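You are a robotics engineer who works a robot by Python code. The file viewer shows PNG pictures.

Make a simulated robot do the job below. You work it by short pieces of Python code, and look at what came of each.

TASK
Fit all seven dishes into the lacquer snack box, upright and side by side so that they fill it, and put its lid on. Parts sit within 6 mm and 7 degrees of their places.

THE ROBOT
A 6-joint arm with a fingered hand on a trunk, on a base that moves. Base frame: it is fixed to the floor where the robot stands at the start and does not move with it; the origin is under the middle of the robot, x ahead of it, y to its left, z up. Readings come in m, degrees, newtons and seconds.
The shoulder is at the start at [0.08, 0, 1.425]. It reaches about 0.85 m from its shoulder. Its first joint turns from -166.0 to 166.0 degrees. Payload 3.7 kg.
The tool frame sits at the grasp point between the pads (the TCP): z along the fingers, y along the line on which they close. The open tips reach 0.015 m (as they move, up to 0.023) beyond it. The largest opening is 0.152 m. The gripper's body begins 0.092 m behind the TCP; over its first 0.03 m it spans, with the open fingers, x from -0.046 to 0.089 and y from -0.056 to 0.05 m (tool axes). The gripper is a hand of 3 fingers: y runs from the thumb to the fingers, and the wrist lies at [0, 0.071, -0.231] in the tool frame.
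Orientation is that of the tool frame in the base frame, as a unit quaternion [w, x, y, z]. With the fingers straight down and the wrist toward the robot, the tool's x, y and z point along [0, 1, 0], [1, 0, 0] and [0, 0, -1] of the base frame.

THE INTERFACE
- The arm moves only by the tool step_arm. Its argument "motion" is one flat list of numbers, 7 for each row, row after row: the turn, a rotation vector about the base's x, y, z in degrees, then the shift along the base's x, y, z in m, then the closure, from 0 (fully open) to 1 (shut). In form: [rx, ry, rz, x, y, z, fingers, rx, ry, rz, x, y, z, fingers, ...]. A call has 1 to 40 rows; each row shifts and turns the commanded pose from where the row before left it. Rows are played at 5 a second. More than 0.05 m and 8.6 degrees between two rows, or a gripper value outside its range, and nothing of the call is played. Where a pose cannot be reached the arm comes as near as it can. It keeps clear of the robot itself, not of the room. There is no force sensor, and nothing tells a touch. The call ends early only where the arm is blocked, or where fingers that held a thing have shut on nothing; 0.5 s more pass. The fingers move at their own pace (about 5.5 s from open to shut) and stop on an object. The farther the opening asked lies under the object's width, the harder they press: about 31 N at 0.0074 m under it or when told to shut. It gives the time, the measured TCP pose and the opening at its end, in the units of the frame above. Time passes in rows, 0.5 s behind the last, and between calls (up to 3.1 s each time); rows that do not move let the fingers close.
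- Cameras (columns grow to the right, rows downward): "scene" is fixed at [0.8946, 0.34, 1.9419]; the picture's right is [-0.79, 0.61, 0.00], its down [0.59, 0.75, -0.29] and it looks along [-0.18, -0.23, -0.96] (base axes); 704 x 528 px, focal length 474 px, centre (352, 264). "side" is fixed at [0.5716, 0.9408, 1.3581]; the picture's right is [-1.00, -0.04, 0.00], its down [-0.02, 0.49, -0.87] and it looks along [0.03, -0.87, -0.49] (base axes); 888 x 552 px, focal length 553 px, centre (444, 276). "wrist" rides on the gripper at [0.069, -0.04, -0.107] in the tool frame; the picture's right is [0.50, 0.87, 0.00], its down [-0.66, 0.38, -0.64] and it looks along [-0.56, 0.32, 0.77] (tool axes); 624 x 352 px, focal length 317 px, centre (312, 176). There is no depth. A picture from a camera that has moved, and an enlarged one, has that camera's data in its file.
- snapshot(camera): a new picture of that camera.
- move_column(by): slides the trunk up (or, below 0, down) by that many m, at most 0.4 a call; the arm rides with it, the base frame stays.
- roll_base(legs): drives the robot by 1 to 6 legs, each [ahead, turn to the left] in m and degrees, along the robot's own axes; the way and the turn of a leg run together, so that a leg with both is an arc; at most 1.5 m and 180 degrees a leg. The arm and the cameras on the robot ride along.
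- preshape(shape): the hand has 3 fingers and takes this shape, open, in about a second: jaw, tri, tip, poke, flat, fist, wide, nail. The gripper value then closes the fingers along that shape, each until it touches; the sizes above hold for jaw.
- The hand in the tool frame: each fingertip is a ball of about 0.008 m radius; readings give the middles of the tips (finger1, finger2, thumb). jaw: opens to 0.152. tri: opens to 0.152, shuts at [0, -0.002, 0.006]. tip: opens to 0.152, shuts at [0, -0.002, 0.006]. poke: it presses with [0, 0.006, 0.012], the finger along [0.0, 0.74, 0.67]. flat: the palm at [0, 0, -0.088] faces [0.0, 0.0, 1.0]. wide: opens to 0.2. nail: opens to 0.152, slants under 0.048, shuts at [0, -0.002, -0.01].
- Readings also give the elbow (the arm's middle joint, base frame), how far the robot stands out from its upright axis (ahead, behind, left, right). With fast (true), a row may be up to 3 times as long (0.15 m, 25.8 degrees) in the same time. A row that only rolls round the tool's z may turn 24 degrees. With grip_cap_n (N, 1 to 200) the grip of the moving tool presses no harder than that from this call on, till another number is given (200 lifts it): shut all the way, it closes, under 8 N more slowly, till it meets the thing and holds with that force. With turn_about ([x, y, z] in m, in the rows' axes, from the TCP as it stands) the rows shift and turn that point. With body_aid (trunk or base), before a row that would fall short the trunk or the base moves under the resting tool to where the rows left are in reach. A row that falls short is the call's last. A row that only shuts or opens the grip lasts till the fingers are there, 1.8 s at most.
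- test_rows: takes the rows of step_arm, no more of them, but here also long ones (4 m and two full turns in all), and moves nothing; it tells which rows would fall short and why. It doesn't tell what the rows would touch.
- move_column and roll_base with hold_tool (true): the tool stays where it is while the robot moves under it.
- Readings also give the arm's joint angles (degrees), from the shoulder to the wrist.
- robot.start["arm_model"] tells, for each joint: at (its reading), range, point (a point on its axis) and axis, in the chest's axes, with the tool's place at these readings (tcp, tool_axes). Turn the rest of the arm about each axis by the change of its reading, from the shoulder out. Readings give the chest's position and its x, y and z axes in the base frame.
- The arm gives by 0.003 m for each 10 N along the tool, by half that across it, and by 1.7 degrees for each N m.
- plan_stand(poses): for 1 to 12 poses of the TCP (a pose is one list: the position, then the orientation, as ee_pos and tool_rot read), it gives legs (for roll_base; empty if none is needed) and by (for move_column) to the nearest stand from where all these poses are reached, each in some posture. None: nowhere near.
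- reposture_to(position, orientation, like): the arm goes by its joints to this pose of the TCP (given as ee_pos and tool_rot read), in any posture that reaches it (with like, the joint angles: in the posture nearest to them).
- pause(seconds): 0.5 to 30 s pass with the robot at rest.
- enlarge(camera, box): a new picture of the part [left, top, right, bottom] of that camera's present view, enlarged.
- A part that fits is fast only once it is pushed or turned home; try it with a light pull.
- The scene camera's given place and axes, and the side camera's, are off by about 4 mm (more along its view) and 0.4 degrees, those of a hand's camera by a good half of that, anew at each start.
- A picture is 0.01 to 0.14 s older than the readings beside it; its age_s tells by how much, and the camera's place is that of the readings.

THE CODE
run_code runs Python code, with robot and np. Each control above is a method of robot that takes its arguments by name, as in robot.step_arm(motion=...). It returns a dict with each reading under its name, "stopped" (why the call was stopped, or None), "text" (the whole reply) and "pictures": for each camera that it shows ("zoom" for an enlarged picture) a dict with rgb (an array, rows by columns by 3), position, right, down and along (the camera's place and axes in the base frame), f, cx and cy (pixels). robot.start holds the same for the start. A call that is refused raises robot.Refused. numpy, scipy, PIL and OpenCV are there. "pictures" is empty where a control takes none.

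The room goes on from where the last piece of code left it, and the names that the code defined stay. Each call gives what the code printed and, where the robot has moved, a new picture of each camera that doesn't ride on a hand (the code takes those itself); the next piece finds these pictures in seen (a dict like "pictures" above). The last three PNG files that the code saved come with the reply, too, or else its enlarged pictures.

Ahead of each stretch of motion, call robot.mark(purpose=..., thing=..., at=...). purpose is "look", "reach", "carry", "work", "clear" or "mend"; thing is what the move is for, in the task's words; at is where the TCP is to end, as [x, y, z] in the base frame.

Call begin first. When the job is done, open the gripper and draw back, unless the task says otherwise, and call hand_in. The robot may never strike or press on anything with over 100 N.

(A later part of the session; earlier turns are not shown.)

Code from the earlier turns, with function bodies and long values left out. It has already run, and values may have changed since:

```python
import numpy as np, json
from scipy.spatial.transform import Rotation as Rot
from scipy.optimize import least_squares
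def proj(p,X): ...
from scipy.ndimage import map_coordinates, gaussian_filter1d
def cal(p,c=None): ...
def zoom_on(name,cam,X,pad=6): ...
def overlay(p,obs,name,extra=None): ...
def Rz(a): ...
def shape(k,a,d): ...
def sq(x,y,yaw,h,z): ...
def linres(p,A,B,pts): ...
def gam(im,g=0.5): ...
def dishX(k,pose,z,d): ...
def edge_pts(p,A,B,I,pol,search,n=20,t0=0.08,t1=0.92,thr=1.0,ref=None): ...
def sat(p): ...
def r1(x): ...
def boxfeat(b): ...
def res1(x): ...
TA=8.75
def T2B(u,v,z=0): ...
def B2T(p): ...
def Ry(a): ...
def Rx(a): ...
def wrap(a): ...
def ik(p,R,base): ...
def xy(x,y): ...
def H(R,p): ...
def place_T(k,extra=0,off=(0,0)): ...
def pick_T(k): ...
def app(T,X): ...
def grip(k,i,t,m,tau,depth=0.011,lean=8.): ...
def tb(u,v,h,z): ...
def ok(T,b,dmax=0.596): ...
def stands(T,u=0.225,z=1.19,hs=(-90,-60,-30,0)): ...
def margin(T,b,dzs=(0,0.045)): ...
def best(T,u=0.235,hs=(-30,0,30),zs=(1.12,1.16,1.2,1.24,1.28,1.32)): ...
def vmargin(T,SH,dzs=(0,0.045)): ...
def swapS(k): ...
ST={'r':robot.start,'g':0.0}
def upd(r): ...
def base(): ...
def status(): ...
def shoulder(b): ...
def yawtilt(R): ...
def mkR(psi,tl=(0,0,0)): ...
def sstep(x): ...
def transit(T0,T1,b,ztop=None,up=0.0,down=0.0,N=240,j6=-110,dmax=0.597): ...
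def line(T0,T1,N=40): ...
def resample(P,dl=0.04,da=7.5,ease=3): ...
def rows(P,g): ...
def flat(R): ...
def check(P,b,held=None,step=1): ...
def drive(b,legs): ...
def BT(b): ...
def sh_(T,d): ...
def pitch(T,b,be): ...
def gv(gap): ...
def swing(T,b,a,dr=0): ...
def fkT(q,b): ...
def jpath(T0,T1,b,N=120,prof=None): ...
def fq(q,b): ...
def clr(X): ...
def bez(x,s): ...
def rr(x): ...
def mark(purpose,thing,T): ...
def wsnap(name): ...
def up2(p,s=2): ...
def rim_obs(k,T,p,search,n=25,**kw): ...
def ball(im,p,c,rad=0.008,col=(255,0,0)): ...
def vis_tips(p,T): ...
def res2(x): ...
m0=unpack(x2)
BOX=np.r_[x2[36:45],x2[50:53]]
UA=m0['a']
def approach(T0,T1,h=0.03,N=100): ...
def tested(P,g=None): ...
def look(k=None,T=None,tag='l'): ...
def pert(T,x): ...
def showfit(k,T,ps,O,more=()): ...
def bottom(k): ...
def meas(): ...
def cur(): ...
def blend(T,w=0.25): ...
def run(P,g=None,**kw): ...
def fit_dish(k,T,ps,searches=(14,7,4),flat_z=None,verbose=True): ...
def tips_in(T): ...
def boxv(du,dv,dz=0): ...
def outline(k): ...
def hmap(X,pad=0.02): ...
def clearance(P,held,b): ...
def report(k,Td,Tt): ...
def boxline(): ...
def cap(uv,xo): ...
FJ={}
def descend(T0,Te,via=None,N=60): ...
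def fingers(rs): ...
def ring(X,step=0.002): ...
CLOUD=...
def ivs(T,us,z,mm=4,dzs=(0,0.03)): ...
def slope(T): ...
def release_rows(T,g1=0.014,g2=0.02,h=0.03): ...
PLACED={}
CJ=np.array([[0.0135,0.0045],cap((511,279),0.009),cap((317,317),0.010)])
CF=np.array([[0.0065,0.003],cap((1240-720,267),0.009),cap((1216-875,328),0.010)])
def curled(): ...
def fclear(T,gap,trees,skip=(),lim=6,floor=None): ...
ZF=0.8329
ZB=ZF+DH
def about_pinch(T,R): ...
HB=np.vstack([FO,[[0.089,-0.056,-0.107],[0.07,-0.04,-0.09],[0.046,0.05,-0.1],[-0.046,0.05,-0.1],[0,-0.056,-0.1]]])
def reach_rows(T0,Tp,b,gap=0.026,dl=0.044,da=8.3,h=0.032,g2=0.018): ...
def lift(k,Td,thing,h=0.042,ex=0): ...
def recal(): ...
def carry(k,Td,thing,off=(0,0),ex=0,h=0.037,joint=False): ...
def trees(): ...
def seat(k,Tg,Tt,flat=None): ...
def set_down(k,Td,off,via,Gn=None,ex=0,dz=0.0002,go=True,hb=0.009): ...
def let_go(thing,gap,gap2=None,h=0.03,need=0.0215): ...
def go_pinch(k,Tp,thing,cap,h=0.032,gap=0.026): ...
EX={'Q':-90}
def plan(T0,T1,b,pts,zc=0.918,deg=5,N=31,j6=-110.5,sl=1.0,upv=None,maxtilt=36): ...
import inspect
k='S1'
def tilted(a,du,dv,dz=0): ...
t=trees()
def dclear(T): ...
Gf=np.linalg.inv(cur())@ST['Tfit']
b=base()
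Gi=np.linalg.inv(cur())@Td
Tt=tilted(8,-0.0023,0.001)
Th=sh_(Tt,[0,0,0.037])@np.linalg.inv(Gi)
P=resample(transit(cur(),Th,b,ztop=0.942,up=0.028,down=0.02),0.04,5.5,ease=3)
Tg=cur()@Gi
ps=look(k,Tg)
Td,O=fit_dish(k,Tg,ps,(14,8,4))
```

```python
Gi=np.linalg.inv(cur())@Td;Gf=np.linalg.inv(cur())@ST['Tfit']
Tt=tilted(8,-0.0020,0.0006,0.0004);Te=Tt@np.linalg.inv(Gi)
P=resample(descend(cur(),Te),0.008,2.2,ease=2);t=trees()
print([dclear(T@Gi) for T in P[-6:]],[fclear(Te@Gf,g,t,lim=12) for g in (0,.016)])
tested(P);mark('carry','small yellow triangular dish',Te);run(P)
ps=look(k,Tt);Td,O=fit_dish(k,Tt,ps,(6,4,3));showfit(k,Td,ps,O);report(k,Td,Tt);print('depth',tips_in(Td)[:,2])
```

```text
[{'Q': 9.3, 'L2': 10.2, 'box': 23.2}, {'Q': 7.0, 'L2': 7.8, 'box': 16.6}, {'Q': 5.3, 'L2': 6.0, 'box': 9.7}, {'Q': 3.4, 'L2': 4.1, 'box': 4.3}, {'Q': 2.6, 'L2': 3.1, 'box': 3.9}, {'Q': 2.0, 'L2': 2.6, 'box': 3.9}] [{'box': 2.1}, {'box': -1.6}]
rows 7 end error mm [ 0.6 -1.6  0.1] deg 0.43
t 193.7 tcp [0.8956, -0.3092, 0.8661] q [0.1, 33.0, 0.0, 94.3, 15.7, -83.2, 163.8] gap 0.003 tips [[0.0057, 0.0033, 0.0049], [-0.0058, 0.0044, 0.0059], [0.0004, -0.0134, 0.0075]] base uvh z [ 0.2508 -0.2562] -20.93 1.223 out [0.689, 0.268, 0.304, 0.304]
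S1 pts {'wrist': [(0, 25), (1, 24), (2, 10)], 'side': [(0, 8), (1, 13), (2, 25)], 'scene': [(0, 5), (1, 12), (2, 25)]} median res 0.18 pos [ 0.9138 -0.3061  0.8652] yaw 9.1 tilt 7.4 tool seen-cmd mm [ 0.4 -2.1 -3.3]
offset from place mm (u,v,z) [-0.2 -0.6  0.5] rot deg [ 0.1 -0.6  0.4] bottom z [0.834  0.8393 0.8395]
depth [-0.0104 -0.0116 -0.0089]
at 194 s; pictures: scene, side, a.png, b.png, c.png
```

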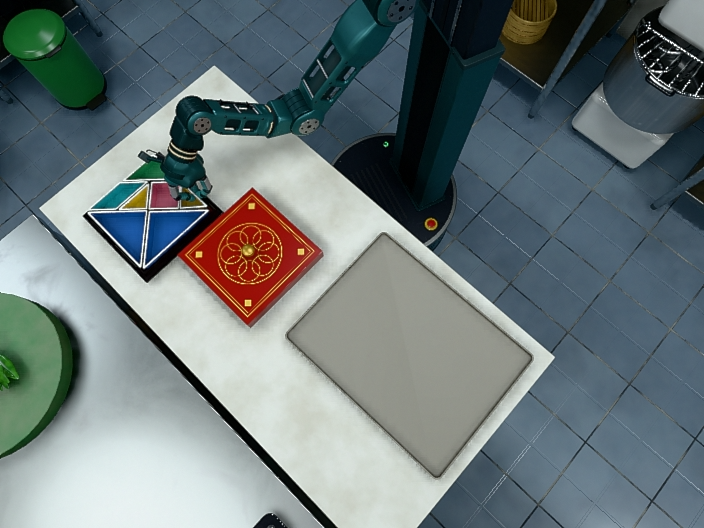

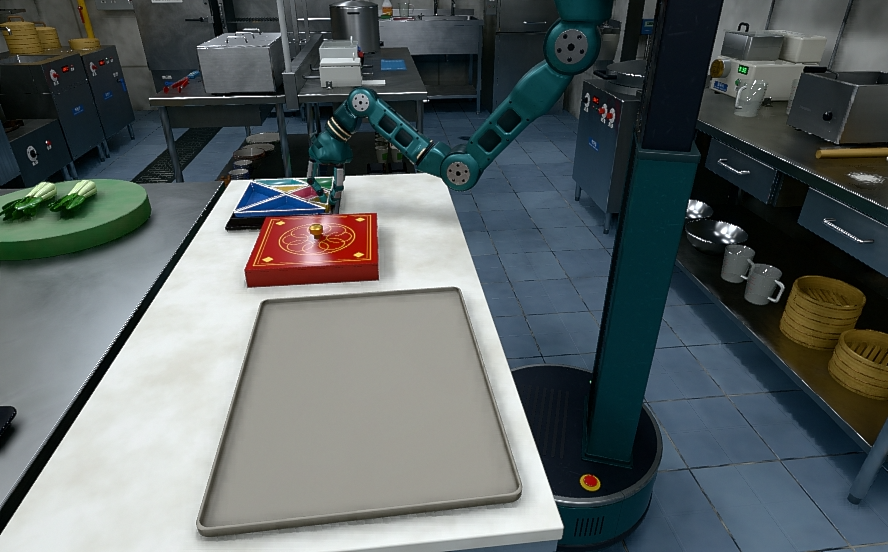

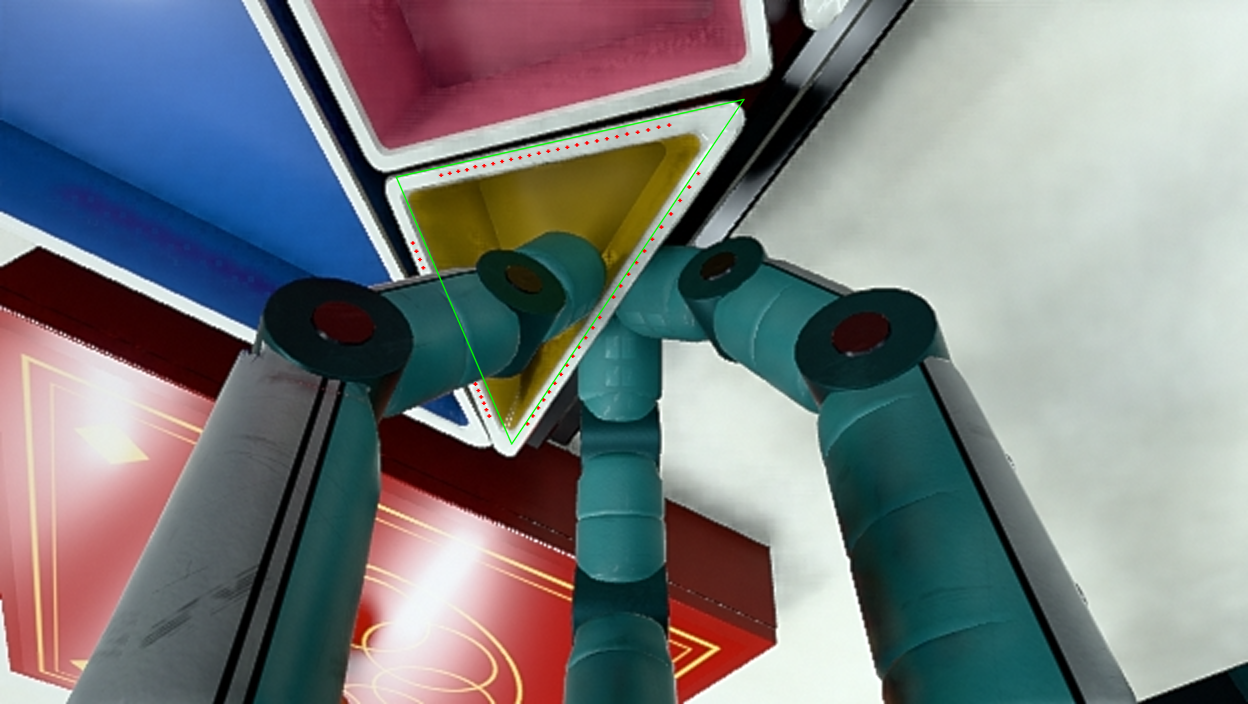

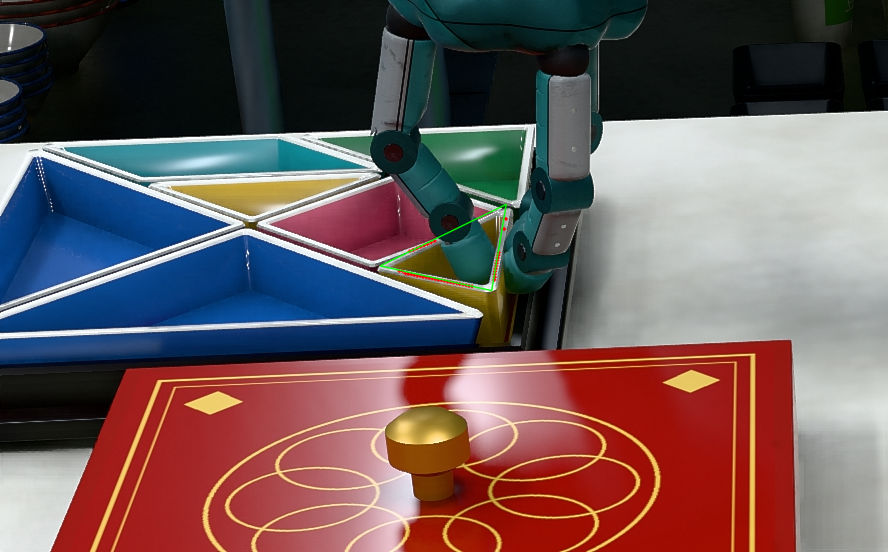

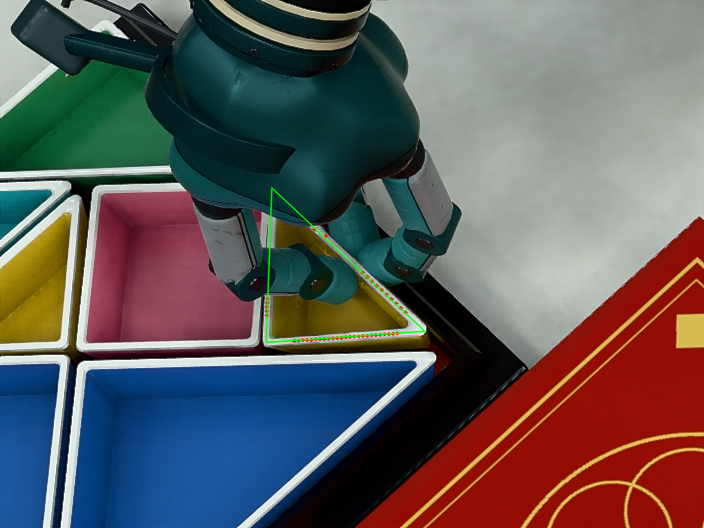

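```python
let_go('small yellow triangular dish',0.021,0.024,0.03);seat('S1',sh_(place_T('S1'),boxv(-.002,0,0)),place_T('S1'),ZB)
```

```text
rows 1 end error mm [ 0.4 -1.1  0.4] deg 0.42
t 195.2 tcp [0.8956, -0.3091, 0.8665] q [0.1, 33.0, 0.0, 94.4, 15.7, -83.1, 163.8] gap 0.0215 tips [[0.0169, 0.0099, 0.0056], [-0.0171, 0.0095, 0.006], [0.0002, -0.0194, 0.0062]] base uvh z [ 0.2506 -0.2561] -20.93 1.223 out [0.689, 0.268, 0.304, 0.304]
separation 0.0291
rows 4 end error mm [-0.8  0.4 -2.4] deg 0.23
t 196.5 tcp [0.8902, -0.3085, 0.8938] q [0.2, 35.0, 0.0, 97.8, 15.7, -88.3, 165.2] gap 0.024 tips [[0.0185, 0.0102, 0.007], [-0.0179, 0.0098, 0.0067], [0.0003, -0.0206, 0.0058]] base uvh z [ 0.2508 -0.2561] -20.93 1.223 out [0.685, 0.268, 0.304, 0.304]
S1 seated [('si', 0, 5), ('si', 1, 22), ('si', 2, 25), ('sc', 0, 10), ('sc', 1, 25), ('sc', 2, 25)] offset from place mm (u,v,z) [1.5 0.  0.1] rot deg [ 0. -0. -0.] bottom z [0.833 0.833 0.833]
at 196 s; pictures: scene, side, a.png, b.png
```

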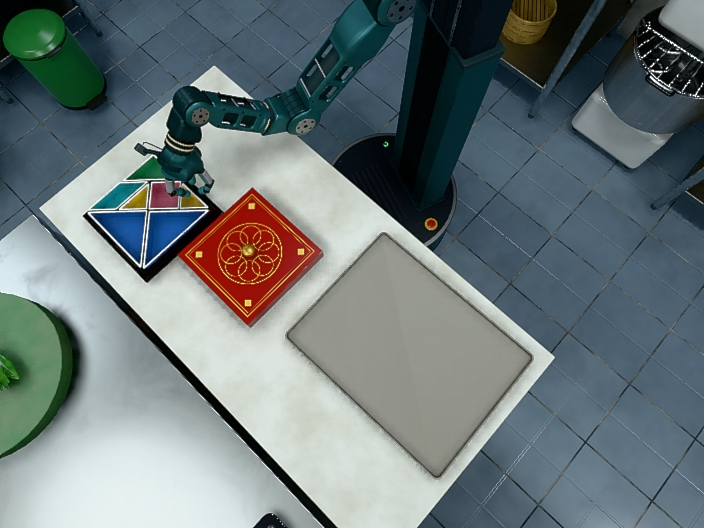

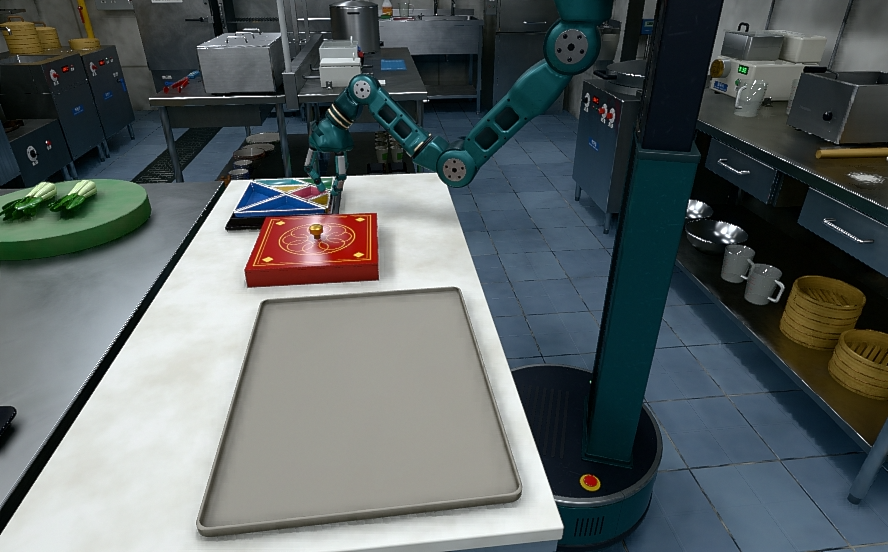

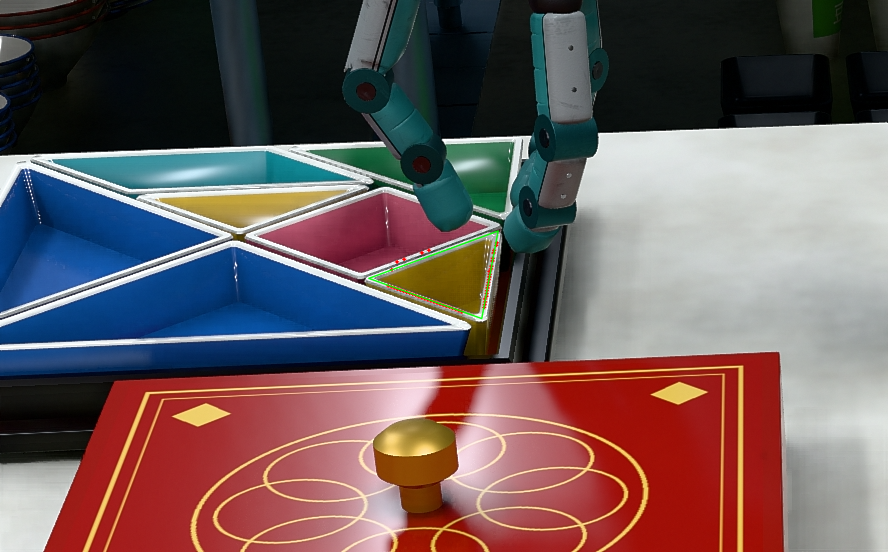

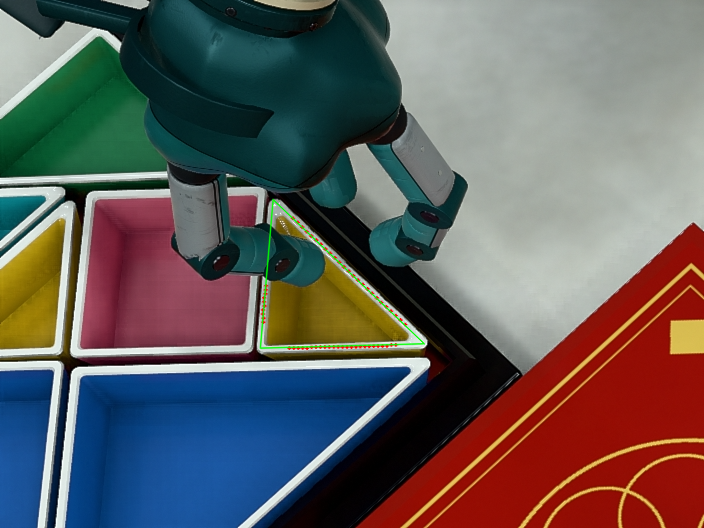

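```python
for x in PLACED:
    Tg=PLACED[x];X=app(Tg,shape(x,UA,0));ps=[zoom_on('t1','side',X,8),zoom_on('t2','scene',X,8)]
    T,O=fit_dish(x,Tg,ps,(4,3,3),verbose=False);print(x,[len(o[3]) for o in O],end=' ');report(x,T,place_T(x,EX.get(x,0)))
from PIL import Image
p=robot.snapshot(camera='wrist')['pictures']['wrist'];Image.fromarray(p['rgb']).resize((1248,704),Image.LANCZOS).save('a.png')
p=robot.enlarge(camera='side',box=[215,160,363,252])['pictures']['zoom'];Image.fromarray(p['rgb']).resize((1776,1104),Image.LANCZOS).save('b.png')
p=robot.enlarge(camera='scene',box=[60,145,250,288])['pictures']['zoom'];Image.fromarray(p['rgb']).resize((1408,1056),Image.LANCZOS).save('c.png')
```

```text
L2 [25, 25, 25, 25, 25, 25] offset from place mm (u,v,z) [1.8 3.3 0.1] rot deg [-0.2 -0.   0.1] bottom z [0.8332 0.8328 0.8329]
L1 [25, 25, 25, 25, 25] offset from place mm (u,v,z) [ 1.2 -0.5  0.2] rot deg [0.1 0.  0. ] bottom z [0.8331 0.833  0.8332]
P [25, 25, 5, 25, 25, 25] offset from place mm (u,v,z) [ 0.6 -2.3  0.1] rot deg [-0.  -0.3  0.9] bottom z [0.8327 0.8331 0.8334 0.8329]
M [15, 12, 17, 20, 8] offset from place mm (u,v,z) [-0.3 -2.4 -0. ] rot deg [-0.3  0.   0.6] bottom z [0.8331 0.8326 0.833 ]
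S2 [25, 6, 25, 25, 25, 25] offset from place mm (u,v,z) [ 1.8 -2.   0.2] rot deg [0.5 0.  0.8] bottom z [0.8334 0.833  0.833 ]
Q [8, 8, 25, 25, 13, 13, 25, 25] offset from place mm (u,v,z) [1.  0.  0.2] rot deg [ 0.1 -0.   0. ] bottom z [0.833  0.8331 0.8332 0.8331]
S1 [3, 20, 25, 13, 25, 25] offset from place mm (u,v,z) [1.5 0.5 1.1] rot deg [-1.5  1.   0.1] bottom z [0.8335 0.8353 0.8332]
at 196 s; pictures: a.png, b.png, c.png
```

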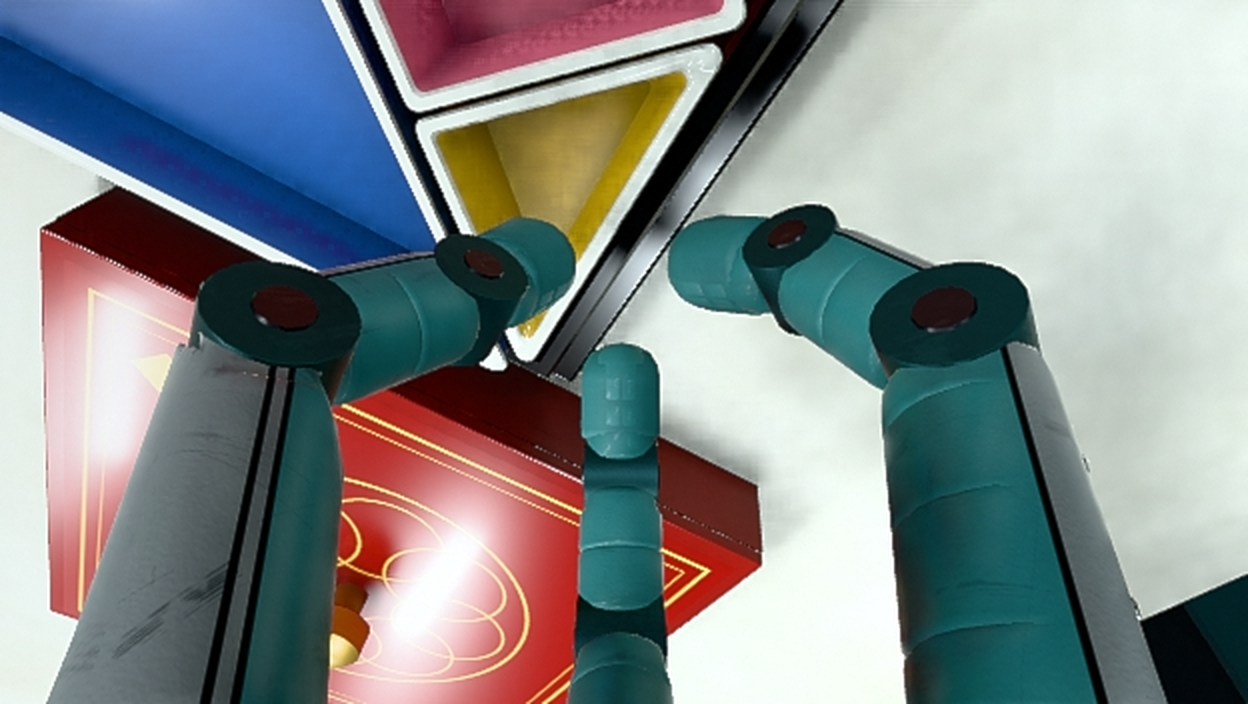

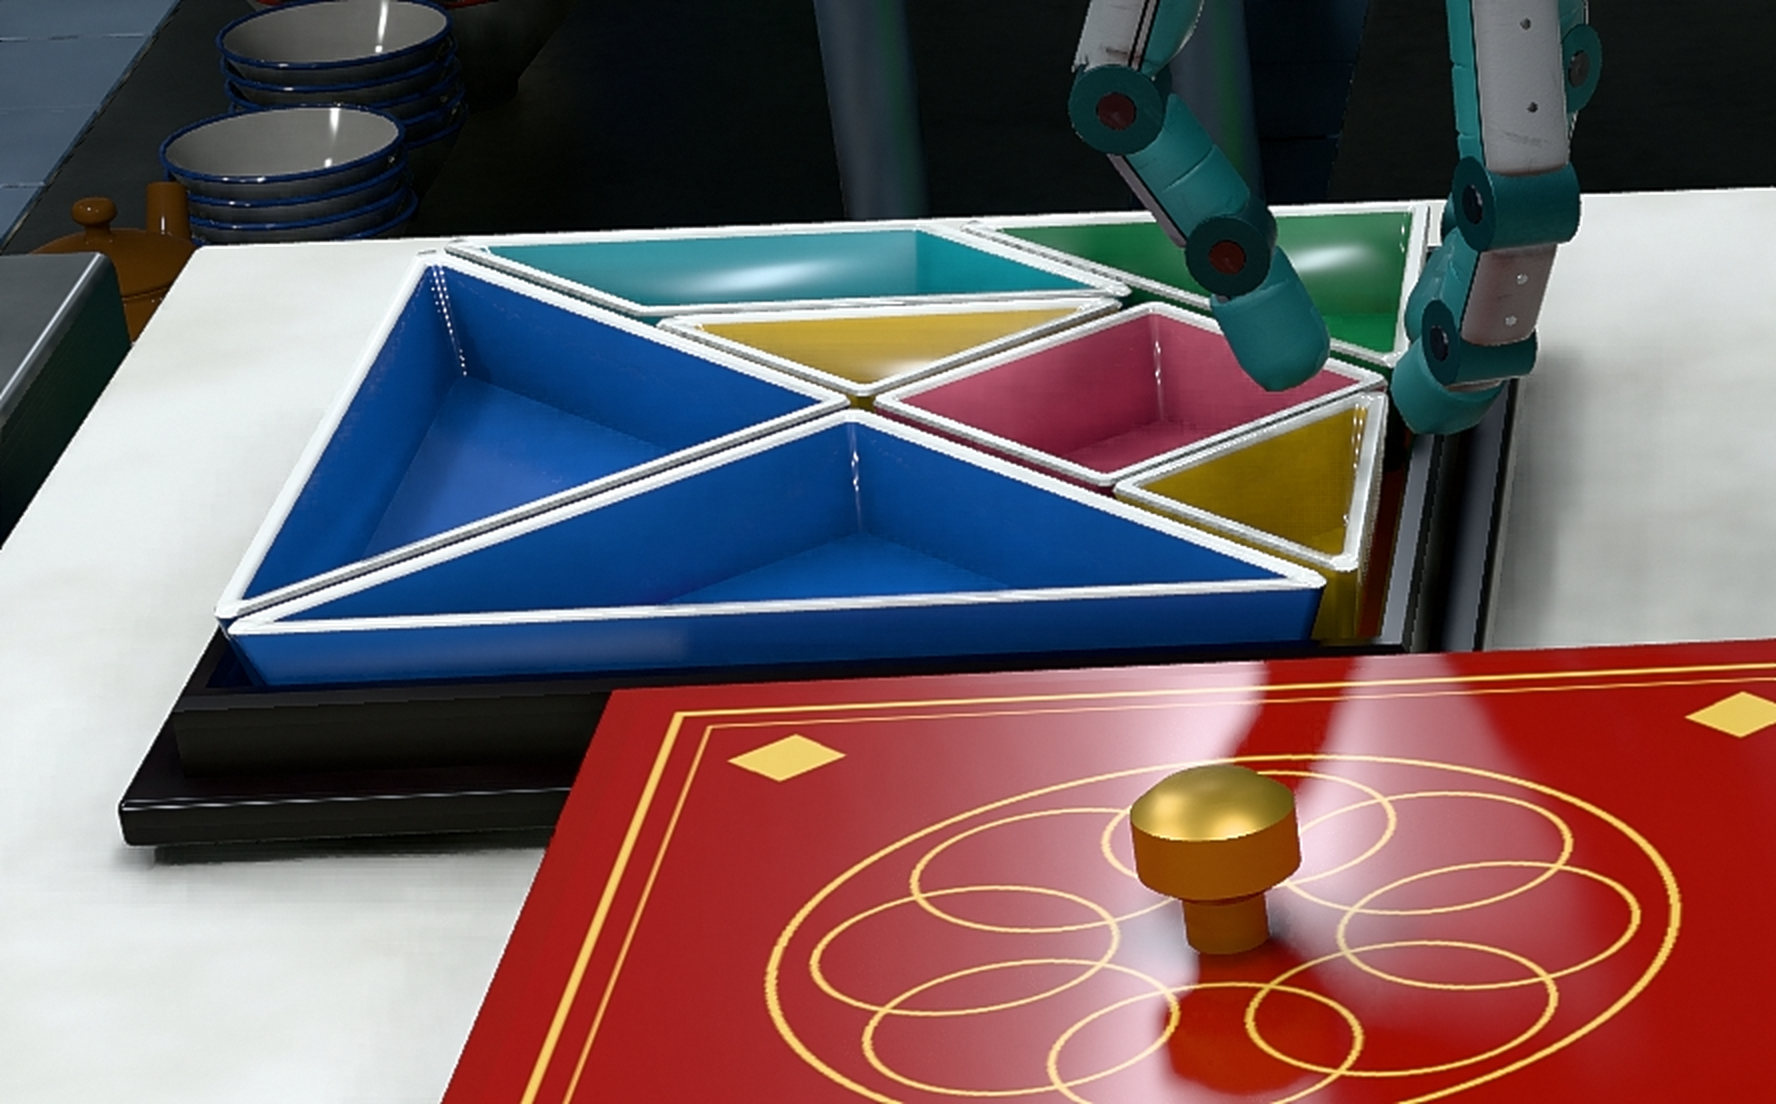

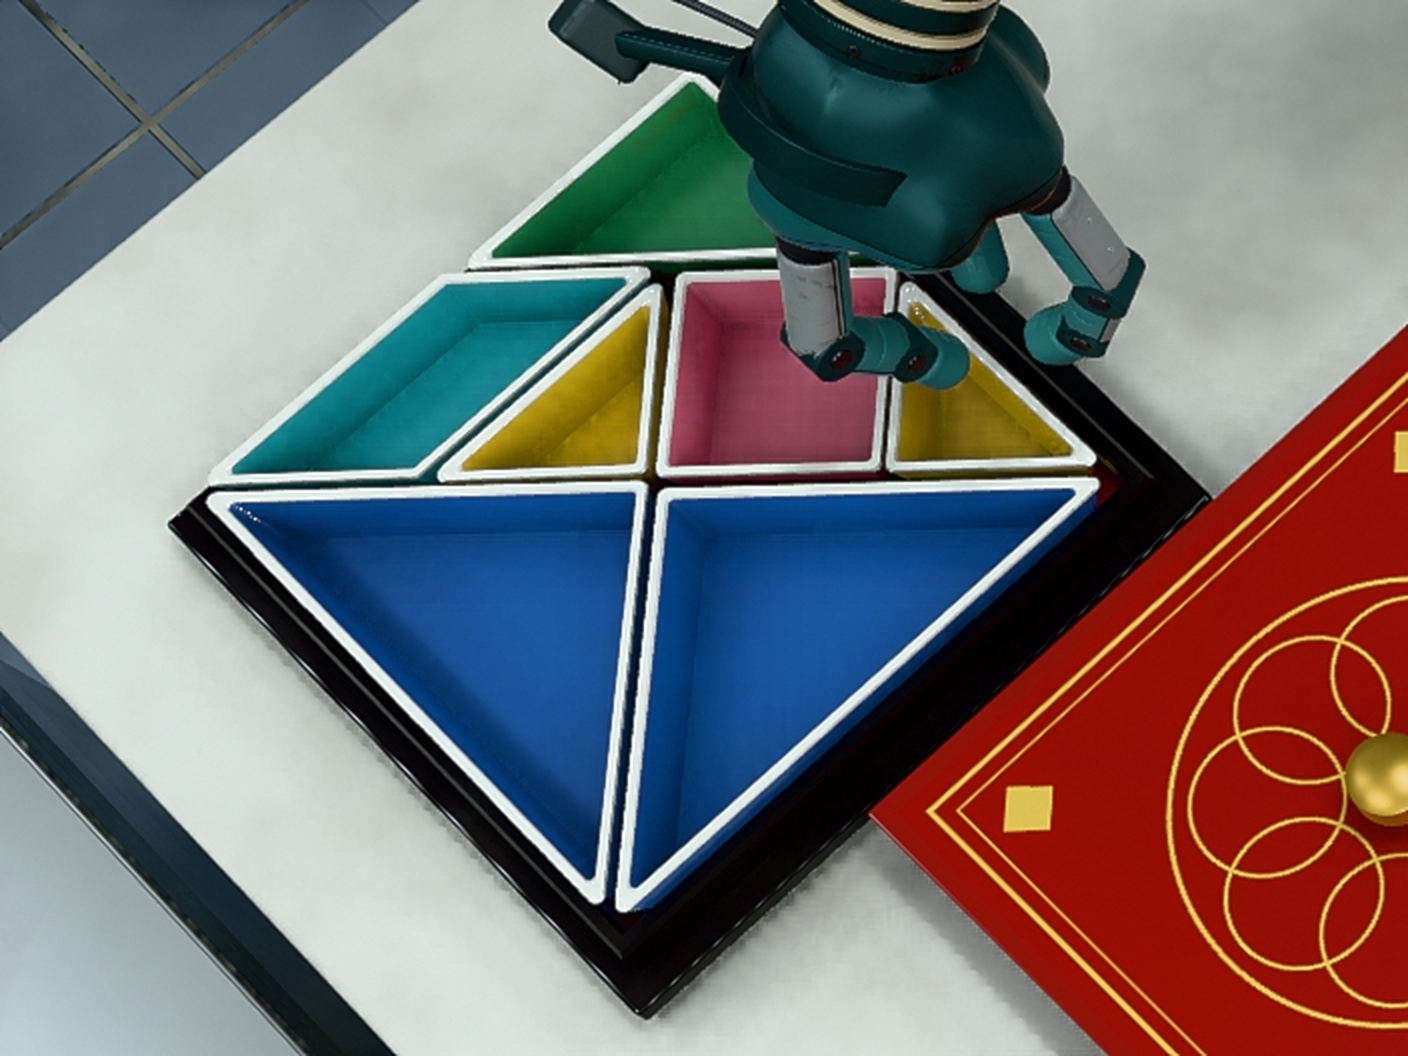

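```python
print(FJ);print(CF,CJ);print(m0['lid']);print(BOX)
def ridge_pts(p,A,B,search,n=24):
    q=cal(p);I=p['rgb'].astype(float);I=I[...,1]-0.8*I[...,2]
    a,b=proj(q,A),proj(q,B);L=np.linalg.norm(b-a);d=(b-a)/L;nr=np.array([-d[1],d[0]]);out=[]
    for t in np.linspace(.05,.95,n):
        c=a+d*L*t
        if not(8<c[0]<I.shape[1]-8 and 8<c[1]<I.shape[0]-8): continue
        s=np.arange(-search,search+.01,0.25);P=c+s[:,None]*nr
        pr=np.mean([map_coordinates(I,[P[:,1]+k*d[1]-.5,P[:,0]+k*d[0]-.5],order=1,mode='nearest') for k in(-3,-1.5,0,1.5,3)],0)
        g=gaussian_filter1d(pr,5);i=g.argmax()
        if g[i]-g.min()>30 and g[i]>45 and 0<i<len(s)-1: out.append([*(c+nr*(s[i]+0.125*(g[i-1]-g[i+1])/(g[i-1]-2*g[i]+g[i+1]))),g[i]])
    return np.array(out).reshape(-1,3)
LH=0.1242;LG=0.1115
def lid_look(T):
    X=app(T,np.vstack([sq(0,0,0,LH+.008,0),sq(0,0,0,LH+.008,-.05)]));X=np.vstack([X,np.c_[X[:4,:2],np.full(4,.82)]]);return [zoom_on('ls','side',X,5),zoom_on('lc','scene',X,5)]
def fit_lid(T,ps,searches=(8,5,4),free_g=False):
    global LG
    for s in searches:
        X=app(T,sq(0,0,0,LG,0));O=[(0,i,p,ridge_pts(p,X[i],X[(i+1)%4],s)) for p in ps for i in range(4)];O=[o for o in O if len(o[3])>=3]
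        def rs(x):
            X=app(pert(T,x),sq(0,0,0,LG+x[6],0));return np.concatenate([[x[6]*(1 if free_g else 1e6)],x[:6]]+[linres(cal(p),X[i],X[(i+1)%4],pts) for _,i,p,pts in O])
        f=least_squares(rs,np.zeros(7),loss='soft_l1',f_scale=.5,x_scale=[.001]*3+[.01]*3+[.001]);T=pert(T,f.x)
        if free_g: LG+=f.x[6]
    B=H(Rz(BOX[2]),[BOX[0],BOX[1],0]);E=np.linalg.inv(B)@T
    print('lid pts',[(o[2]['cam'][:2],o[1],len(o[3])) for o in O],'res %.2f'%np.median(abs(f.fun[7:])),'pos',T[:3,3],'LG %.4f'%LG,'\n rel box mm',np.round(E[:3,3]*1000,1),'rot',np.round(np.degrees(Rot.from_matrix(E[:3,:3]).as_rotvec()),2))
    for p,nm in zip(ps,'ab'): overlay(p,O,nm,[app(T,sq(0,0,0,LH,0)),app(T,sq(0,0,0,LH,-.039))])
    return T
TL=H(Rz(8.85),[0.8751,-0.0956,0.8584]);ps=lid_look(TL);TL=fit_lid(TL,ps,free_g=True)
b=base()
for psi in (110,130,145,160):
  for t_ in (0,3,6):
    R=Rz(TA-15)@Ry(-t_)@Rz(15-TA)@mkR(TA+psi);print(psi,t_)
    check([H(R,TL[:3,3]+[0,0,.024]),H(R,[BOX[0],BOX[1],.896]),H(R,[BOX[0],BOX[1],.94])],b)
print(yawtilt(cur()[:3,:3]))
```

```text
{0.0112: array([[ 0.0112,  0.006 ],
       [ 0.0243, -0.0152],
       [ 0.0463, -0.0421]]), 0.0241: array([[ 0.0241,  0.006 ],
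       [ 0.0353, -0.0155],
       [ 0.0552, -0.0441]]), 0.084: array([[ 0.084 ,  0.006 ],
       [ 0.081 , -0.0177],
       [ 0.0688, -0.0508]])}
[[ 0.0065  0.003 ]
 [ 0.0254 -0.011 ]
 [ 0.0457 -0.0428]] [[ 0.0135  0.0045]
 [ 0.0264 -0.0156]
 [ 0.0487 -0.0425]]
[ 0.8751 -0.0956  8.8522  0.1242  0.8584]
[ 1.0106 -0.347   8.6299  0.1103  0.1168  0.8487  0.8329  0.1273  0.8321  0.0012  0.0023  0.8237]
lid pts [('si', 0, 19), ('si', 1, 24), ('si', 2, 21), ('si', 3, 24), ('sc', 0, 24), ('sc', 1, 24), ('sc', 2, 24), ('sc', 3, 24)] res 0.10 pos [ 0.8755 -0.0973  0.8583] LG 0.1101 
 rel box mm [-96.1 267.2 858.3] rot [0.01 0.04 0.03]
110 0
0 uvz [ 0.851 -0.229  0.882] tilt 0 q [ -35.   46.   74.  -42. -109. -115.] D 0.527 elz 1.01 
1 uvz [ 0.946 -0.497  0.896] tilt 0 q [  -7.   75.   13.  -35.  -68. -116.] D 0.621 elz 1.17 
2 uvz [ 0.946 -0.497  0.94 ] tilt 0 q [  -7.   79.   13.  -34.  -71. -119.] D 0.616 elz 1.19 
110 3
0 uvz [ 0.851 -0.229  0.882] tilt 3 q [ -35.   44.   77.  -44. -108. -114.] D 0.517 elz 1.00 
1 uvz [ 0.946 -0.497  0.896] tilt 3 q [  -7.   75.   13.  -36.  -65. -114.] D 0.610 elz 1.17 
2 uvz [ 0.946 -0.497  0.94 ] tilt 3 q [  -7.   74.   24.  -34.  -74. -120.] D 0.604 elz 1.16 
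110 6
0 uvz [ 0.851 -0.229  0.882] tilt 6 q [ -36.   42.   81.  -45. -107. -113.] D 0.508 elz 0.99 
1 uvz [ 0.946 -0.497  0.896] tilt 6 q [  -7.   66.   33.  -35.  -71. -119.] D 0.599 elz 1.12 
2 uvz [ 0.946 -0.497  0.94 ] tilt 6 q [  -7.   68.   39.  -33.  -78. -123.] D 0.593 elz 1.13 
130 0
0 uvz [ 0.851 -0.229  0.882] tilt 0 q [ -34.   42.   82.  -36. -101. -132.] D 0.504 elz 0.99 
1 uvz [ 0.946 -0.497  0.896] tilt 0 q [  -6.   70.   25.  -24.  -63. -140.] D 0.604 elz 1.14 
2 uvz [ 0.946 -0.497  0.94 ] tilt 0 q [  -6.   71.   33.  -23.  -70. -144.] D 0.599 elz 1.14 
130 3
0 uvz [ 0.851 -0.229  0.882] tilt 3 q [ -34.   40.   85.  -37. -100. -131.] D 0.495 elz 0.99 
1 uvz [ 0.946 -0.497  0.896] tilt 3 q [  -6.   64.   39.  -23.  -66. -142.] D 0.593 elz 1.10 
2 uvz [ 0.946 -0.497  0.94 ] tilt 3 q [  -6.   66.   43.  -22.  -73. -145.] D 0.587 elz 1.11 
130 6
0 uvz [ 0.851 -0.229  0.882] tilt 6 q [ -35.   39.   88.  -39.  -98. -130.] D 0.485 elz 0.98 
1 uvz [ 0.946 -0.497  0.896] tilt 6 q [  -6.   59.   47.  -23.  -67. -143.] D 0.582 elz 1.08 
2 uvz [ 0.946 -0.497  0.94 ] tilt 6 q [  -6.   62.   51.  -22.  -74. -145.] D 0.576 elz 1.09 
145 0
0 uvz [ 0.851 -0.229  0.882] tilt 0 q [ -33.   40.   87.  -28.  -96. -144.] D 0.489 elz 0.98 
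1 uvz [ 0.946 -0.497  0.896] tilt 0 q [  -4.   65.   36.  -13.  -63. -160.] D 0.596 elz 1.11 
2 uvz [ 0.946 -0.497  0.94 ] tilt 0 q [  -4.   67.   41.  -12.  -70. -162.] D 0.591 elz 1.12 
145 3
0 uvz [ 0.851 -0.229  0.882] tilt 3 q [ -33.   38.   90.  -29.  -95. -144.] D 0.480 elz 0.98 
1 uvz [ 0.946 -0.497  0.896] tilt 3 q [  -4.   61.   45.  -13.  -65. -160.] D 0.585 elz 1.09 
2 uvz [ 0.946 -0.497  0.94 ] tilt 3 q [  -4.   63.   49.  -12.  -71. -162.] D 0.579 elz 1.10 
145 6
0 uvz [ 0.851 -0.229  0.882] tilt 6 q [ -34.   36.   93.  -31.  -93. -143.] D 0.471 elz 0.97 
1 uvz [ 0.946 -0.497  0.896] tilt 6 q [  -4.   57.   52.  -12.  -65. -161.] D 0.574 elz 1.07 
2 uvz [ 0.946 -0.497  0.94 ] tilt 6 q [  -4.   60.   55.  -12.  -71. -162.] D 0.568 elz 1.08 
160 0
0 uvz [ 0.851 -0.229  0.882] tilt 0 q [ -31.   38.   90.  -19.  -92. -157.] D 0.478 elz 0.98 
1 uvz [ 0.946 -0.497  0.896] tilt 0 q [  -2.   64.   38.   -1.  -62. -179.] D 0.593 elz 1.10 
2 uvz [ 0.946 -0.497  0.94 ] tilt 0 q [  -2.   66.   43.   -1.  -69. -179.] D 0.587 elz 1.12 
160 3
0 uvz [ 0.851 -0.229  0.882] tilt 3 q [ -31.   36.   93.  -20.  -91. -157.] D 0.469 elz 0.97 
1 uvz [ 0.946 -0.497  0.896] tilt 3 q [  -2.   60.   47.   -1.  -64. -179.] D 0.582 elz 1.08 
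2 uvz [ 0.946 -0.497  0.94 ] tilt 3 q [  -2.   62.   51.   -1.  -70. -179.] D 0.576 elz 1.10 
160 6
0 uvz [ 0.851 -0.229  0.882] tilt 6 q [ -32.   34.   96.  -21.  -89. -156.] D 0.460 elz 0.96 
1 uvz [ 0.946 -0.497  0.896] tilt 6 q [  -2.   56.   53.   -0.  -64. -179.] D 0.571 elz 1.06 
2 uvz [ 0.946 -0.497  0.94 ] tilt 6 q [  -2.   59.   57.   -0.  -70. -179.] D 0.565 elz 1.08 
(np.float64(-171.38739284534546), array([-0.0133,  0.1137,  0.    ]))
at 196 s; pictures: a.png, b.png
```

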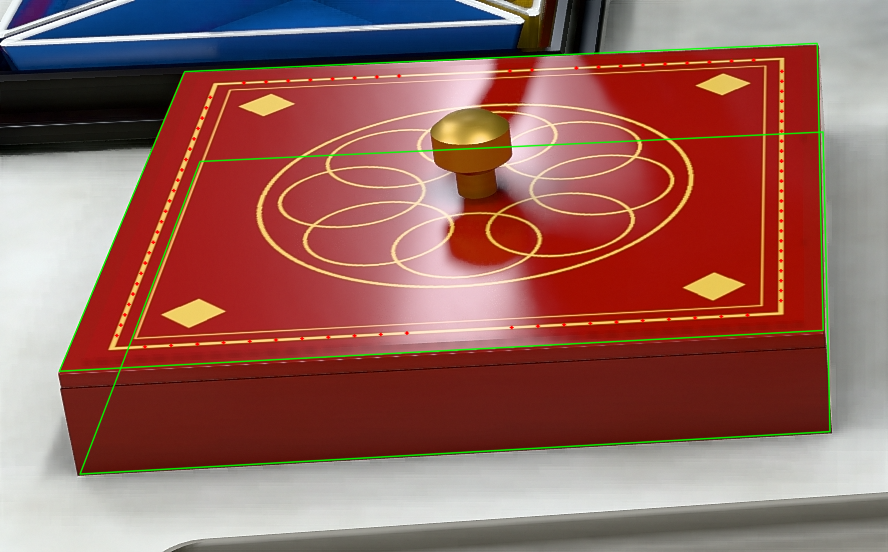

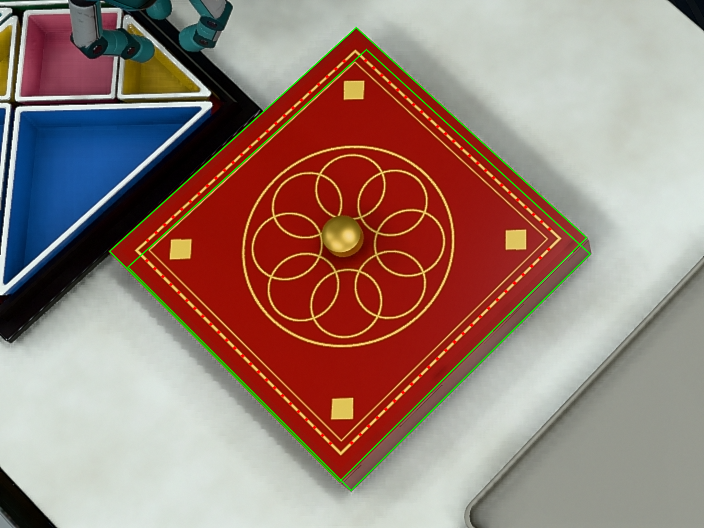

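```python
print([j['range'] for j in robot.start['arm_model']['joints']] if 'joints' in robot.start['arm_model'] else robot.start['arm_model'])
b=base();OFF=np.array([0.0008,-0.002,-0.003])
for psi,t_ in ((147,1),(196,0),(196,3),(200,0),(200,4)):
    R=Rz(TA-20)@Ry(-t_)@Rz(20-TA)@mkR(TA+psi);print(psi,t_)
    check([H(R,TL[:3,3]+[0,0,.024]-OFF),H(R,TL[:3,3]+[0,0,.074]-OFF),H(R,np.r_[BOX[:2],.94]-OFF),H(R,np.r_[BOX[:2],.896]-OFF)],b)
R=Rz(TA-20)@Ry(-1)@Rz(20-TA)@mkR(TA+147)
TK=H(R,TL[:3,3]+[0,0,.0175]-OFF-R@[0,0,.006])
P=resample(plan(cur(),sh_(TK,[0,0,.036]),b,HB,0.905),0.046,8.55,ease=2)+[sh_(TK,[0,0,x]) for x in (.023,.012,.004,0)]
clearance(P,HB,b);check(P,b,step=4)
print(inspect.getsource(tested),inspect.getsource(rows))
```

```text
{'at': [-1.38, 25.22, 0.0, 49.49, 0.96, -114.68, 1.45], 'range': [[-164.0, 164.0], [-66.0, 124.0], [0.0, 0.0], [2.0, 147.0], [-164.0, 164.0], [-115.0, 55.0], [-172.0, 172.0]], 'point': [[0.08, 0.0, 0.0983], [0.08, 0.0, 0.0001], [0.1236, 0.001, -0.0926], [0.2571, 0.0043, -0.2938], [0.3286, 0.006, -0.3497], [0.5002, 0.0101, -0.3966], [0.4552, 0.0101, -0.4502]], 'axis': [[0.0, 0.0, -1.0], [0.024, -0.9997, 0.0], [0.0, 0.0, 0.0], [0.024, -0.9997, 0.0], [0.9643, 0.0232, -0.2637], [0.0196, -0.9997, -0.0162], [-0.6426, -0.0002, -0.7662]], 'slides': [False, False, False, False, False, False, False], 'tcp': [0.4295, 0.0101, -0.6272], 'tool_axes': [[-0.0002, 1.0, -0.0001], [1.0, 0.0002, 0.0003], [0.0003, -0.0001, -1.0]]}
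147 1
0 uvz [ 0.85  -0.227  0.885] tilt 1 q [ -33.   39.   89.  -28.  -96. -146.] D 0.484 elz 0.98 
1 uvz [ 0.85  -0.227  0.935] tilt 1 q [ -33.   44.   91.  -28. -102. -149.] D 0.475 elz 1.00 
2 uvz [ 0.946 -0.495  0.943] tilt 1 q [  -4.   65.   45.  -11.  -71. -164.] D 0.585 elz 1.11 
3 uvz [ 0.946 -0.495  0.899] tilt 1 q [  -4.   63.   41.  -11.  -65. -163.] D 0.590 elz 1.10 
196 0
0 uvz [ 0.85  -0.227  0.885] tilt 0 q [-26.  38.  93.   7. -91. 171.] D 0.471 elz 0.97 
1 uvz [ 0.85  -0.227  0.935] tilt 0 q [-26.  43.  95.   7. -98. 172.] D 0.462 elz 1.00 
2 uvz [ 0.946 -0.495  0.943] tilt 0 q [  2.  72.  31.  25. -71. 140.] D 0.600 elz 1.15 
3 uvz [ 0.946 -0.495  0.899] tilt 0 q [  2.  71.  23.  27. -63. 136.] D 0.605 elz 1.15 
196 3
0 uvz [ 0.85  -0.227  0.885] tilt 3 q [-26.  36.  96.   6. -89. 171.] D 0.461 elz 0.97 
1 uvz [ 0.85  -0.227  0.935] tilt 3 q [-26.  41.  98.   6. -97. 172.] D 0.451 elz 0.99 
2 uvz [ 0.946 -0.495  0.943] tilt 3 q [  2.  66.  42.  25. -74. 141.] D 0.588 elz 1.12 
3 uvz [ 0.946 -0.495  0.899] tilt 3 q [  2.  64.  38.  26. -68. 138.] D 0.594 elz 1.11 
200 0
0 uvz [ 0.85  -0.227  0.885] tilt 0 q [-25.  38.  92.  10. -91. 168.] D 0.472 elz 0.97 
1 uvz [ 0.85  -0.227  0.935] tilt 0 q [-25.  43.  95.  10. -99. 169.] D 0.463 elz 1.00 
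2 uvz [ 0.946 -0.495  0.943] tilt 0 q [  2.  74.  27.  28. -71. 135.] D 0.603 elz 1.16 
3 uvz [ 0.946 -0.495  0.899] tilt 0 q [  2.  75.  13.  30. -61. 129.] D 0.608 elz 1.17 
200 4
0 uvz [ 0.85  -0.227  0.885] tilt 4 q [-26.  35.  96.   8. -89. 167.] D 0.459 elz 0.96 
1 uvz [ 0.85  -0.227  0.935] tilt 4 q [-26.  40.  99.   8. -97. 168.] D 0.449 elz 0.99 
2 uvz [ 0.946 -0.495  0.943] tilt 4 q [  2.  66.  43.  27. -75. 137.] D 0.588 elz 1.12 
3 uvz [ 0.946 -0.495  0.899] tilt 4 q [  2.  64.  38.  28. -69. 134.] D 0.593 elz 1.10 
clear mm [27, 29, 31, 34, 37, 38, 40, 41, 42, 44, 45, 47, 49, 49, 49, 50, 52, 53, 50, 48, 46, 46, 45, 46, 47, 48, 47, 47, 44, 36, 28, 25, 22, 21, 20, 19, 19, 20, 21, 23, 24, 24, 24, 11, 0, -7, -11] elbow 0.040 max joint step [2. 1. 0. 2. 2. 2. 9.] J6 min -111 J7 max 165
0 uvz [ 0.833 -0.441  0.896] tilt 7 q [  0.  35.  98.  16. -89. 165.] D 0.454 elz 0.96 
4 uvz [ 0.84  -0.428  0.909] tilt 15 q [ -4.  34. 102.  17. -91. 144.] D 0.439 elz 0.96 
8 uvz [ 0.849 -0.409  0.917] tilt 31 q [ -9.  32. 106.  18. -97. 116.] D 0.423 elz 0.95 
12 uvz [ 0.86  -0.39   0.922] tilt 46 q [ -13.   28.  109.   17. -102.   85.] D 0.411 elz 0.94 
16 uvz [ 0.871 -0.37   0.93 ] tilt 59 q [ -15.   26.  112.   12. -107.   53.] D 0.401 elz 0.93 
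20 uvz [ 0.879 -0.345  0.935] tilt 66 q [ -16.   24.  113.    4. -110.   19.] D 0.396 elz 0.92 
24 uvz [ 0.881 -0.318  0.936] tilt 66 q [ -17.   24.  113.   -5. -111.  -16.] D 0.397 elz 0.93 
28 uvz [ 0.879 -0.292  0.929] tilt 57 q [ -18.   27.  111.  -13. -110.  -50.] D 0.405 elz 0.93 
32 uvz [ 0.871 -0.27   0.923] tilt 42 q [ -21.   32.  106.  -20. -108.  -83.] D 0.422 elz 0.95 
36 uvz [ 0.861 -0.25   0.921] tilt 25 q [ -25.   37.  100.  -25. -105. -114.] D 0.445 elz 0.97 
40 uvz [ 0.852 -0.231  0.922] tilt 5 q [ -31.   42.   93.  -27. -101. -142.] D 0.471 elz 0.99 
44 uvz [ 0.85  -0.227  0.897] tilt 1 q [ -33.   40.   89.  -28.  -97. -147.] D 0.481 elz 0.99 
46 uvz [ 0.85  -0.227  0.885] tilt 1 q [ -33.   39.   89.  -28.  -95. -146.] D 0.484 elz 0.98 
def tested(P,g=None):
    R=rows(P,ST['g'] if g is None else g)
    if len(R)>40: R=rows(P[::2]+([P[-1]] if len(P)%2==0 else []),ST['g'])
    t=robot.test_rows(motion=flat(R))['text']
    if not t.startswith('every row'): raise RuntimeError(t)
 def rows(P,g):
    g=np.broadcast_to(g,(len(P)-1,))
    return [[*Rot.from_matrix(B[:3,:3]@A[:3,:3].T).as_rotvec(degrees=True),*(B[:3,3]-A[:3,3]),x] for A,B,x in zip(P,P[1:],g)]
at 196 s; pictures: none, as the robot has not moved
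```

```python
print({k_:v for k_,v in ST['r'].items() if k_ not in('pictures','text','arm_model')})
R=Rz(TA-20)@Ry(-2.5)@Rz(20-TA)@mkR(TA+199)
TK=H(R,TL[:3,3]+[0,0,.0175]-OFF-R@[0,0,.006])
TE=sh_(TK,np.r_[BOX[:2],.872]-TL[:3,3])
for t_ in (0,1,2,3,4):
    T=H(Rz(TA-20)@Ry(t_)@Rz(20-TA)@R,TE[:3,3]);check([T],b)
    print(t_,robot.test_rows(motion=flat(rows([cur(),sh_(TK,[0,0,.04]),TK,sh_(TK,[0,0,.06]),sh_(T,[0,0,.045]),T],ST['g'])))['text'][:600])
p=robot.enlarge(camera='side',box=[400,280,800,552])['pictures']['zoom'];Image.fromarray(gam(p['rgb'],.6)).save('a.png')
p=robot.enlarge(camera='scene',box=[280,110,500,275])['pictures']['zoom'];Image.fromarray(gam(p['rgb'],.6)).save('b.png')
```

```text
{'stopped': None, 'clock': 196.5, 'ee_pos': [0.8902, -0.3085, 0.8938], 'tool_rot': [-0.048, 0.758, -0.65, 0.032], 'finger_gap': 0.024, 'shape': 'jaw', 'fingertips': [[0.0185, 0.0102, 0.007], [-0.0179, 0.0098, 0.0067], [0.0003, -0.0206, 0.0058]], 'joint angles': [0.2, 35.0, 0.0, 97.8, 15.7, -88.3, 165.2], 'elbow': [0.5841, -0.2785, 0.9627], "joints allow a turn about the tool's z of": [0.0, -70.0], 'trunk travel left (down, up)': [-0.583, 0.257], 'robot x, y, heading': [0.2909, -0.2135, -12.3], 'stands out': [0.685, 0.268, 0.304, 0.304], 'chest position': [0.2868, -0.215, 1.223], 'chest axes': [[0.9775, -0.211, 0.0], [0.211, 0.9775, 0.0], [0.0, 0.0, 1.0]]}
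0 uvz [ 0.945 -0.494  0.898] tilt 2 q [  2.  66.  34.  28. -68. 134.] D 0.598 elz 1.12 
0 every row is in reach
fingertips at the last pose, as now bent (base frame): [[1.009, -0.365, 0.893], [0.992, -0.333, 0.892], [1.027, -0.335, 0.894]]
0 uvz [ 0.945 -0.494  0.898] tilt 1 q [  2.  68.  29.  28. -66. 134.] D 0.602 elz 1.13 
1 every row is in reach
fingertips at the last pose, as now bent (base frame): [[1.009, -0.365, 0.893], [0.992, -0.333, 0.892], [1.027, -0.335, 0.893]]
0 uvz [ 0.945 -0.494  0.898] tilt 0 q [  2.  71.  22.  28. -64. 132.] D 0.605 elz 1.15 
2 every row is in reach
fingertips at the last pose, as now bent (base frame): [[1.009, -0.365, 0.893], [0.992, -0.333, 0.893], [1.027, -0.335, 0.893]]
0 uvz [ 0.945 -0.494  0.898] tilt 0 q [  2.  75.  13.  29. -61. 130.] D 0.609 elz 1.17 
3 would fall short: row 5 (row 5: the arm is stretched; short by 0.01 m and 0.0 degrees; the last pose is in reach with the trunk moved by -0.05 m; with body_aid the robot looks for a place from which the rows are in reach)
fingertips at the last pose, as now bent (base frame): [[1.009, -0.365, 0.893], [0.992, -0.333, 0.893], [1.027, -0.335, 0.893]]
0 uvz [ 0.945 -0.494  0.898] tilt 1 q [  2.  75.  13.  29. -62. 131.] D 0.613 elz 1.17 
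4 would fall short: row 5 (row 5: the arm is stretched; short by 0.034 m and 0.0 degrees; the last pose is in reach with the trunk moved by -0.05 m; with body_aid the robot looks for a place from which the rows are in reach)
fingertips at the last pose, as now bent (base frame): [[1.008, -0.365, 0.893], [0.992, -0.333, 0.893], [1.027, -0.335, 0.892]]
at 196 s; pictures: scene, side, a.png, b.png
```

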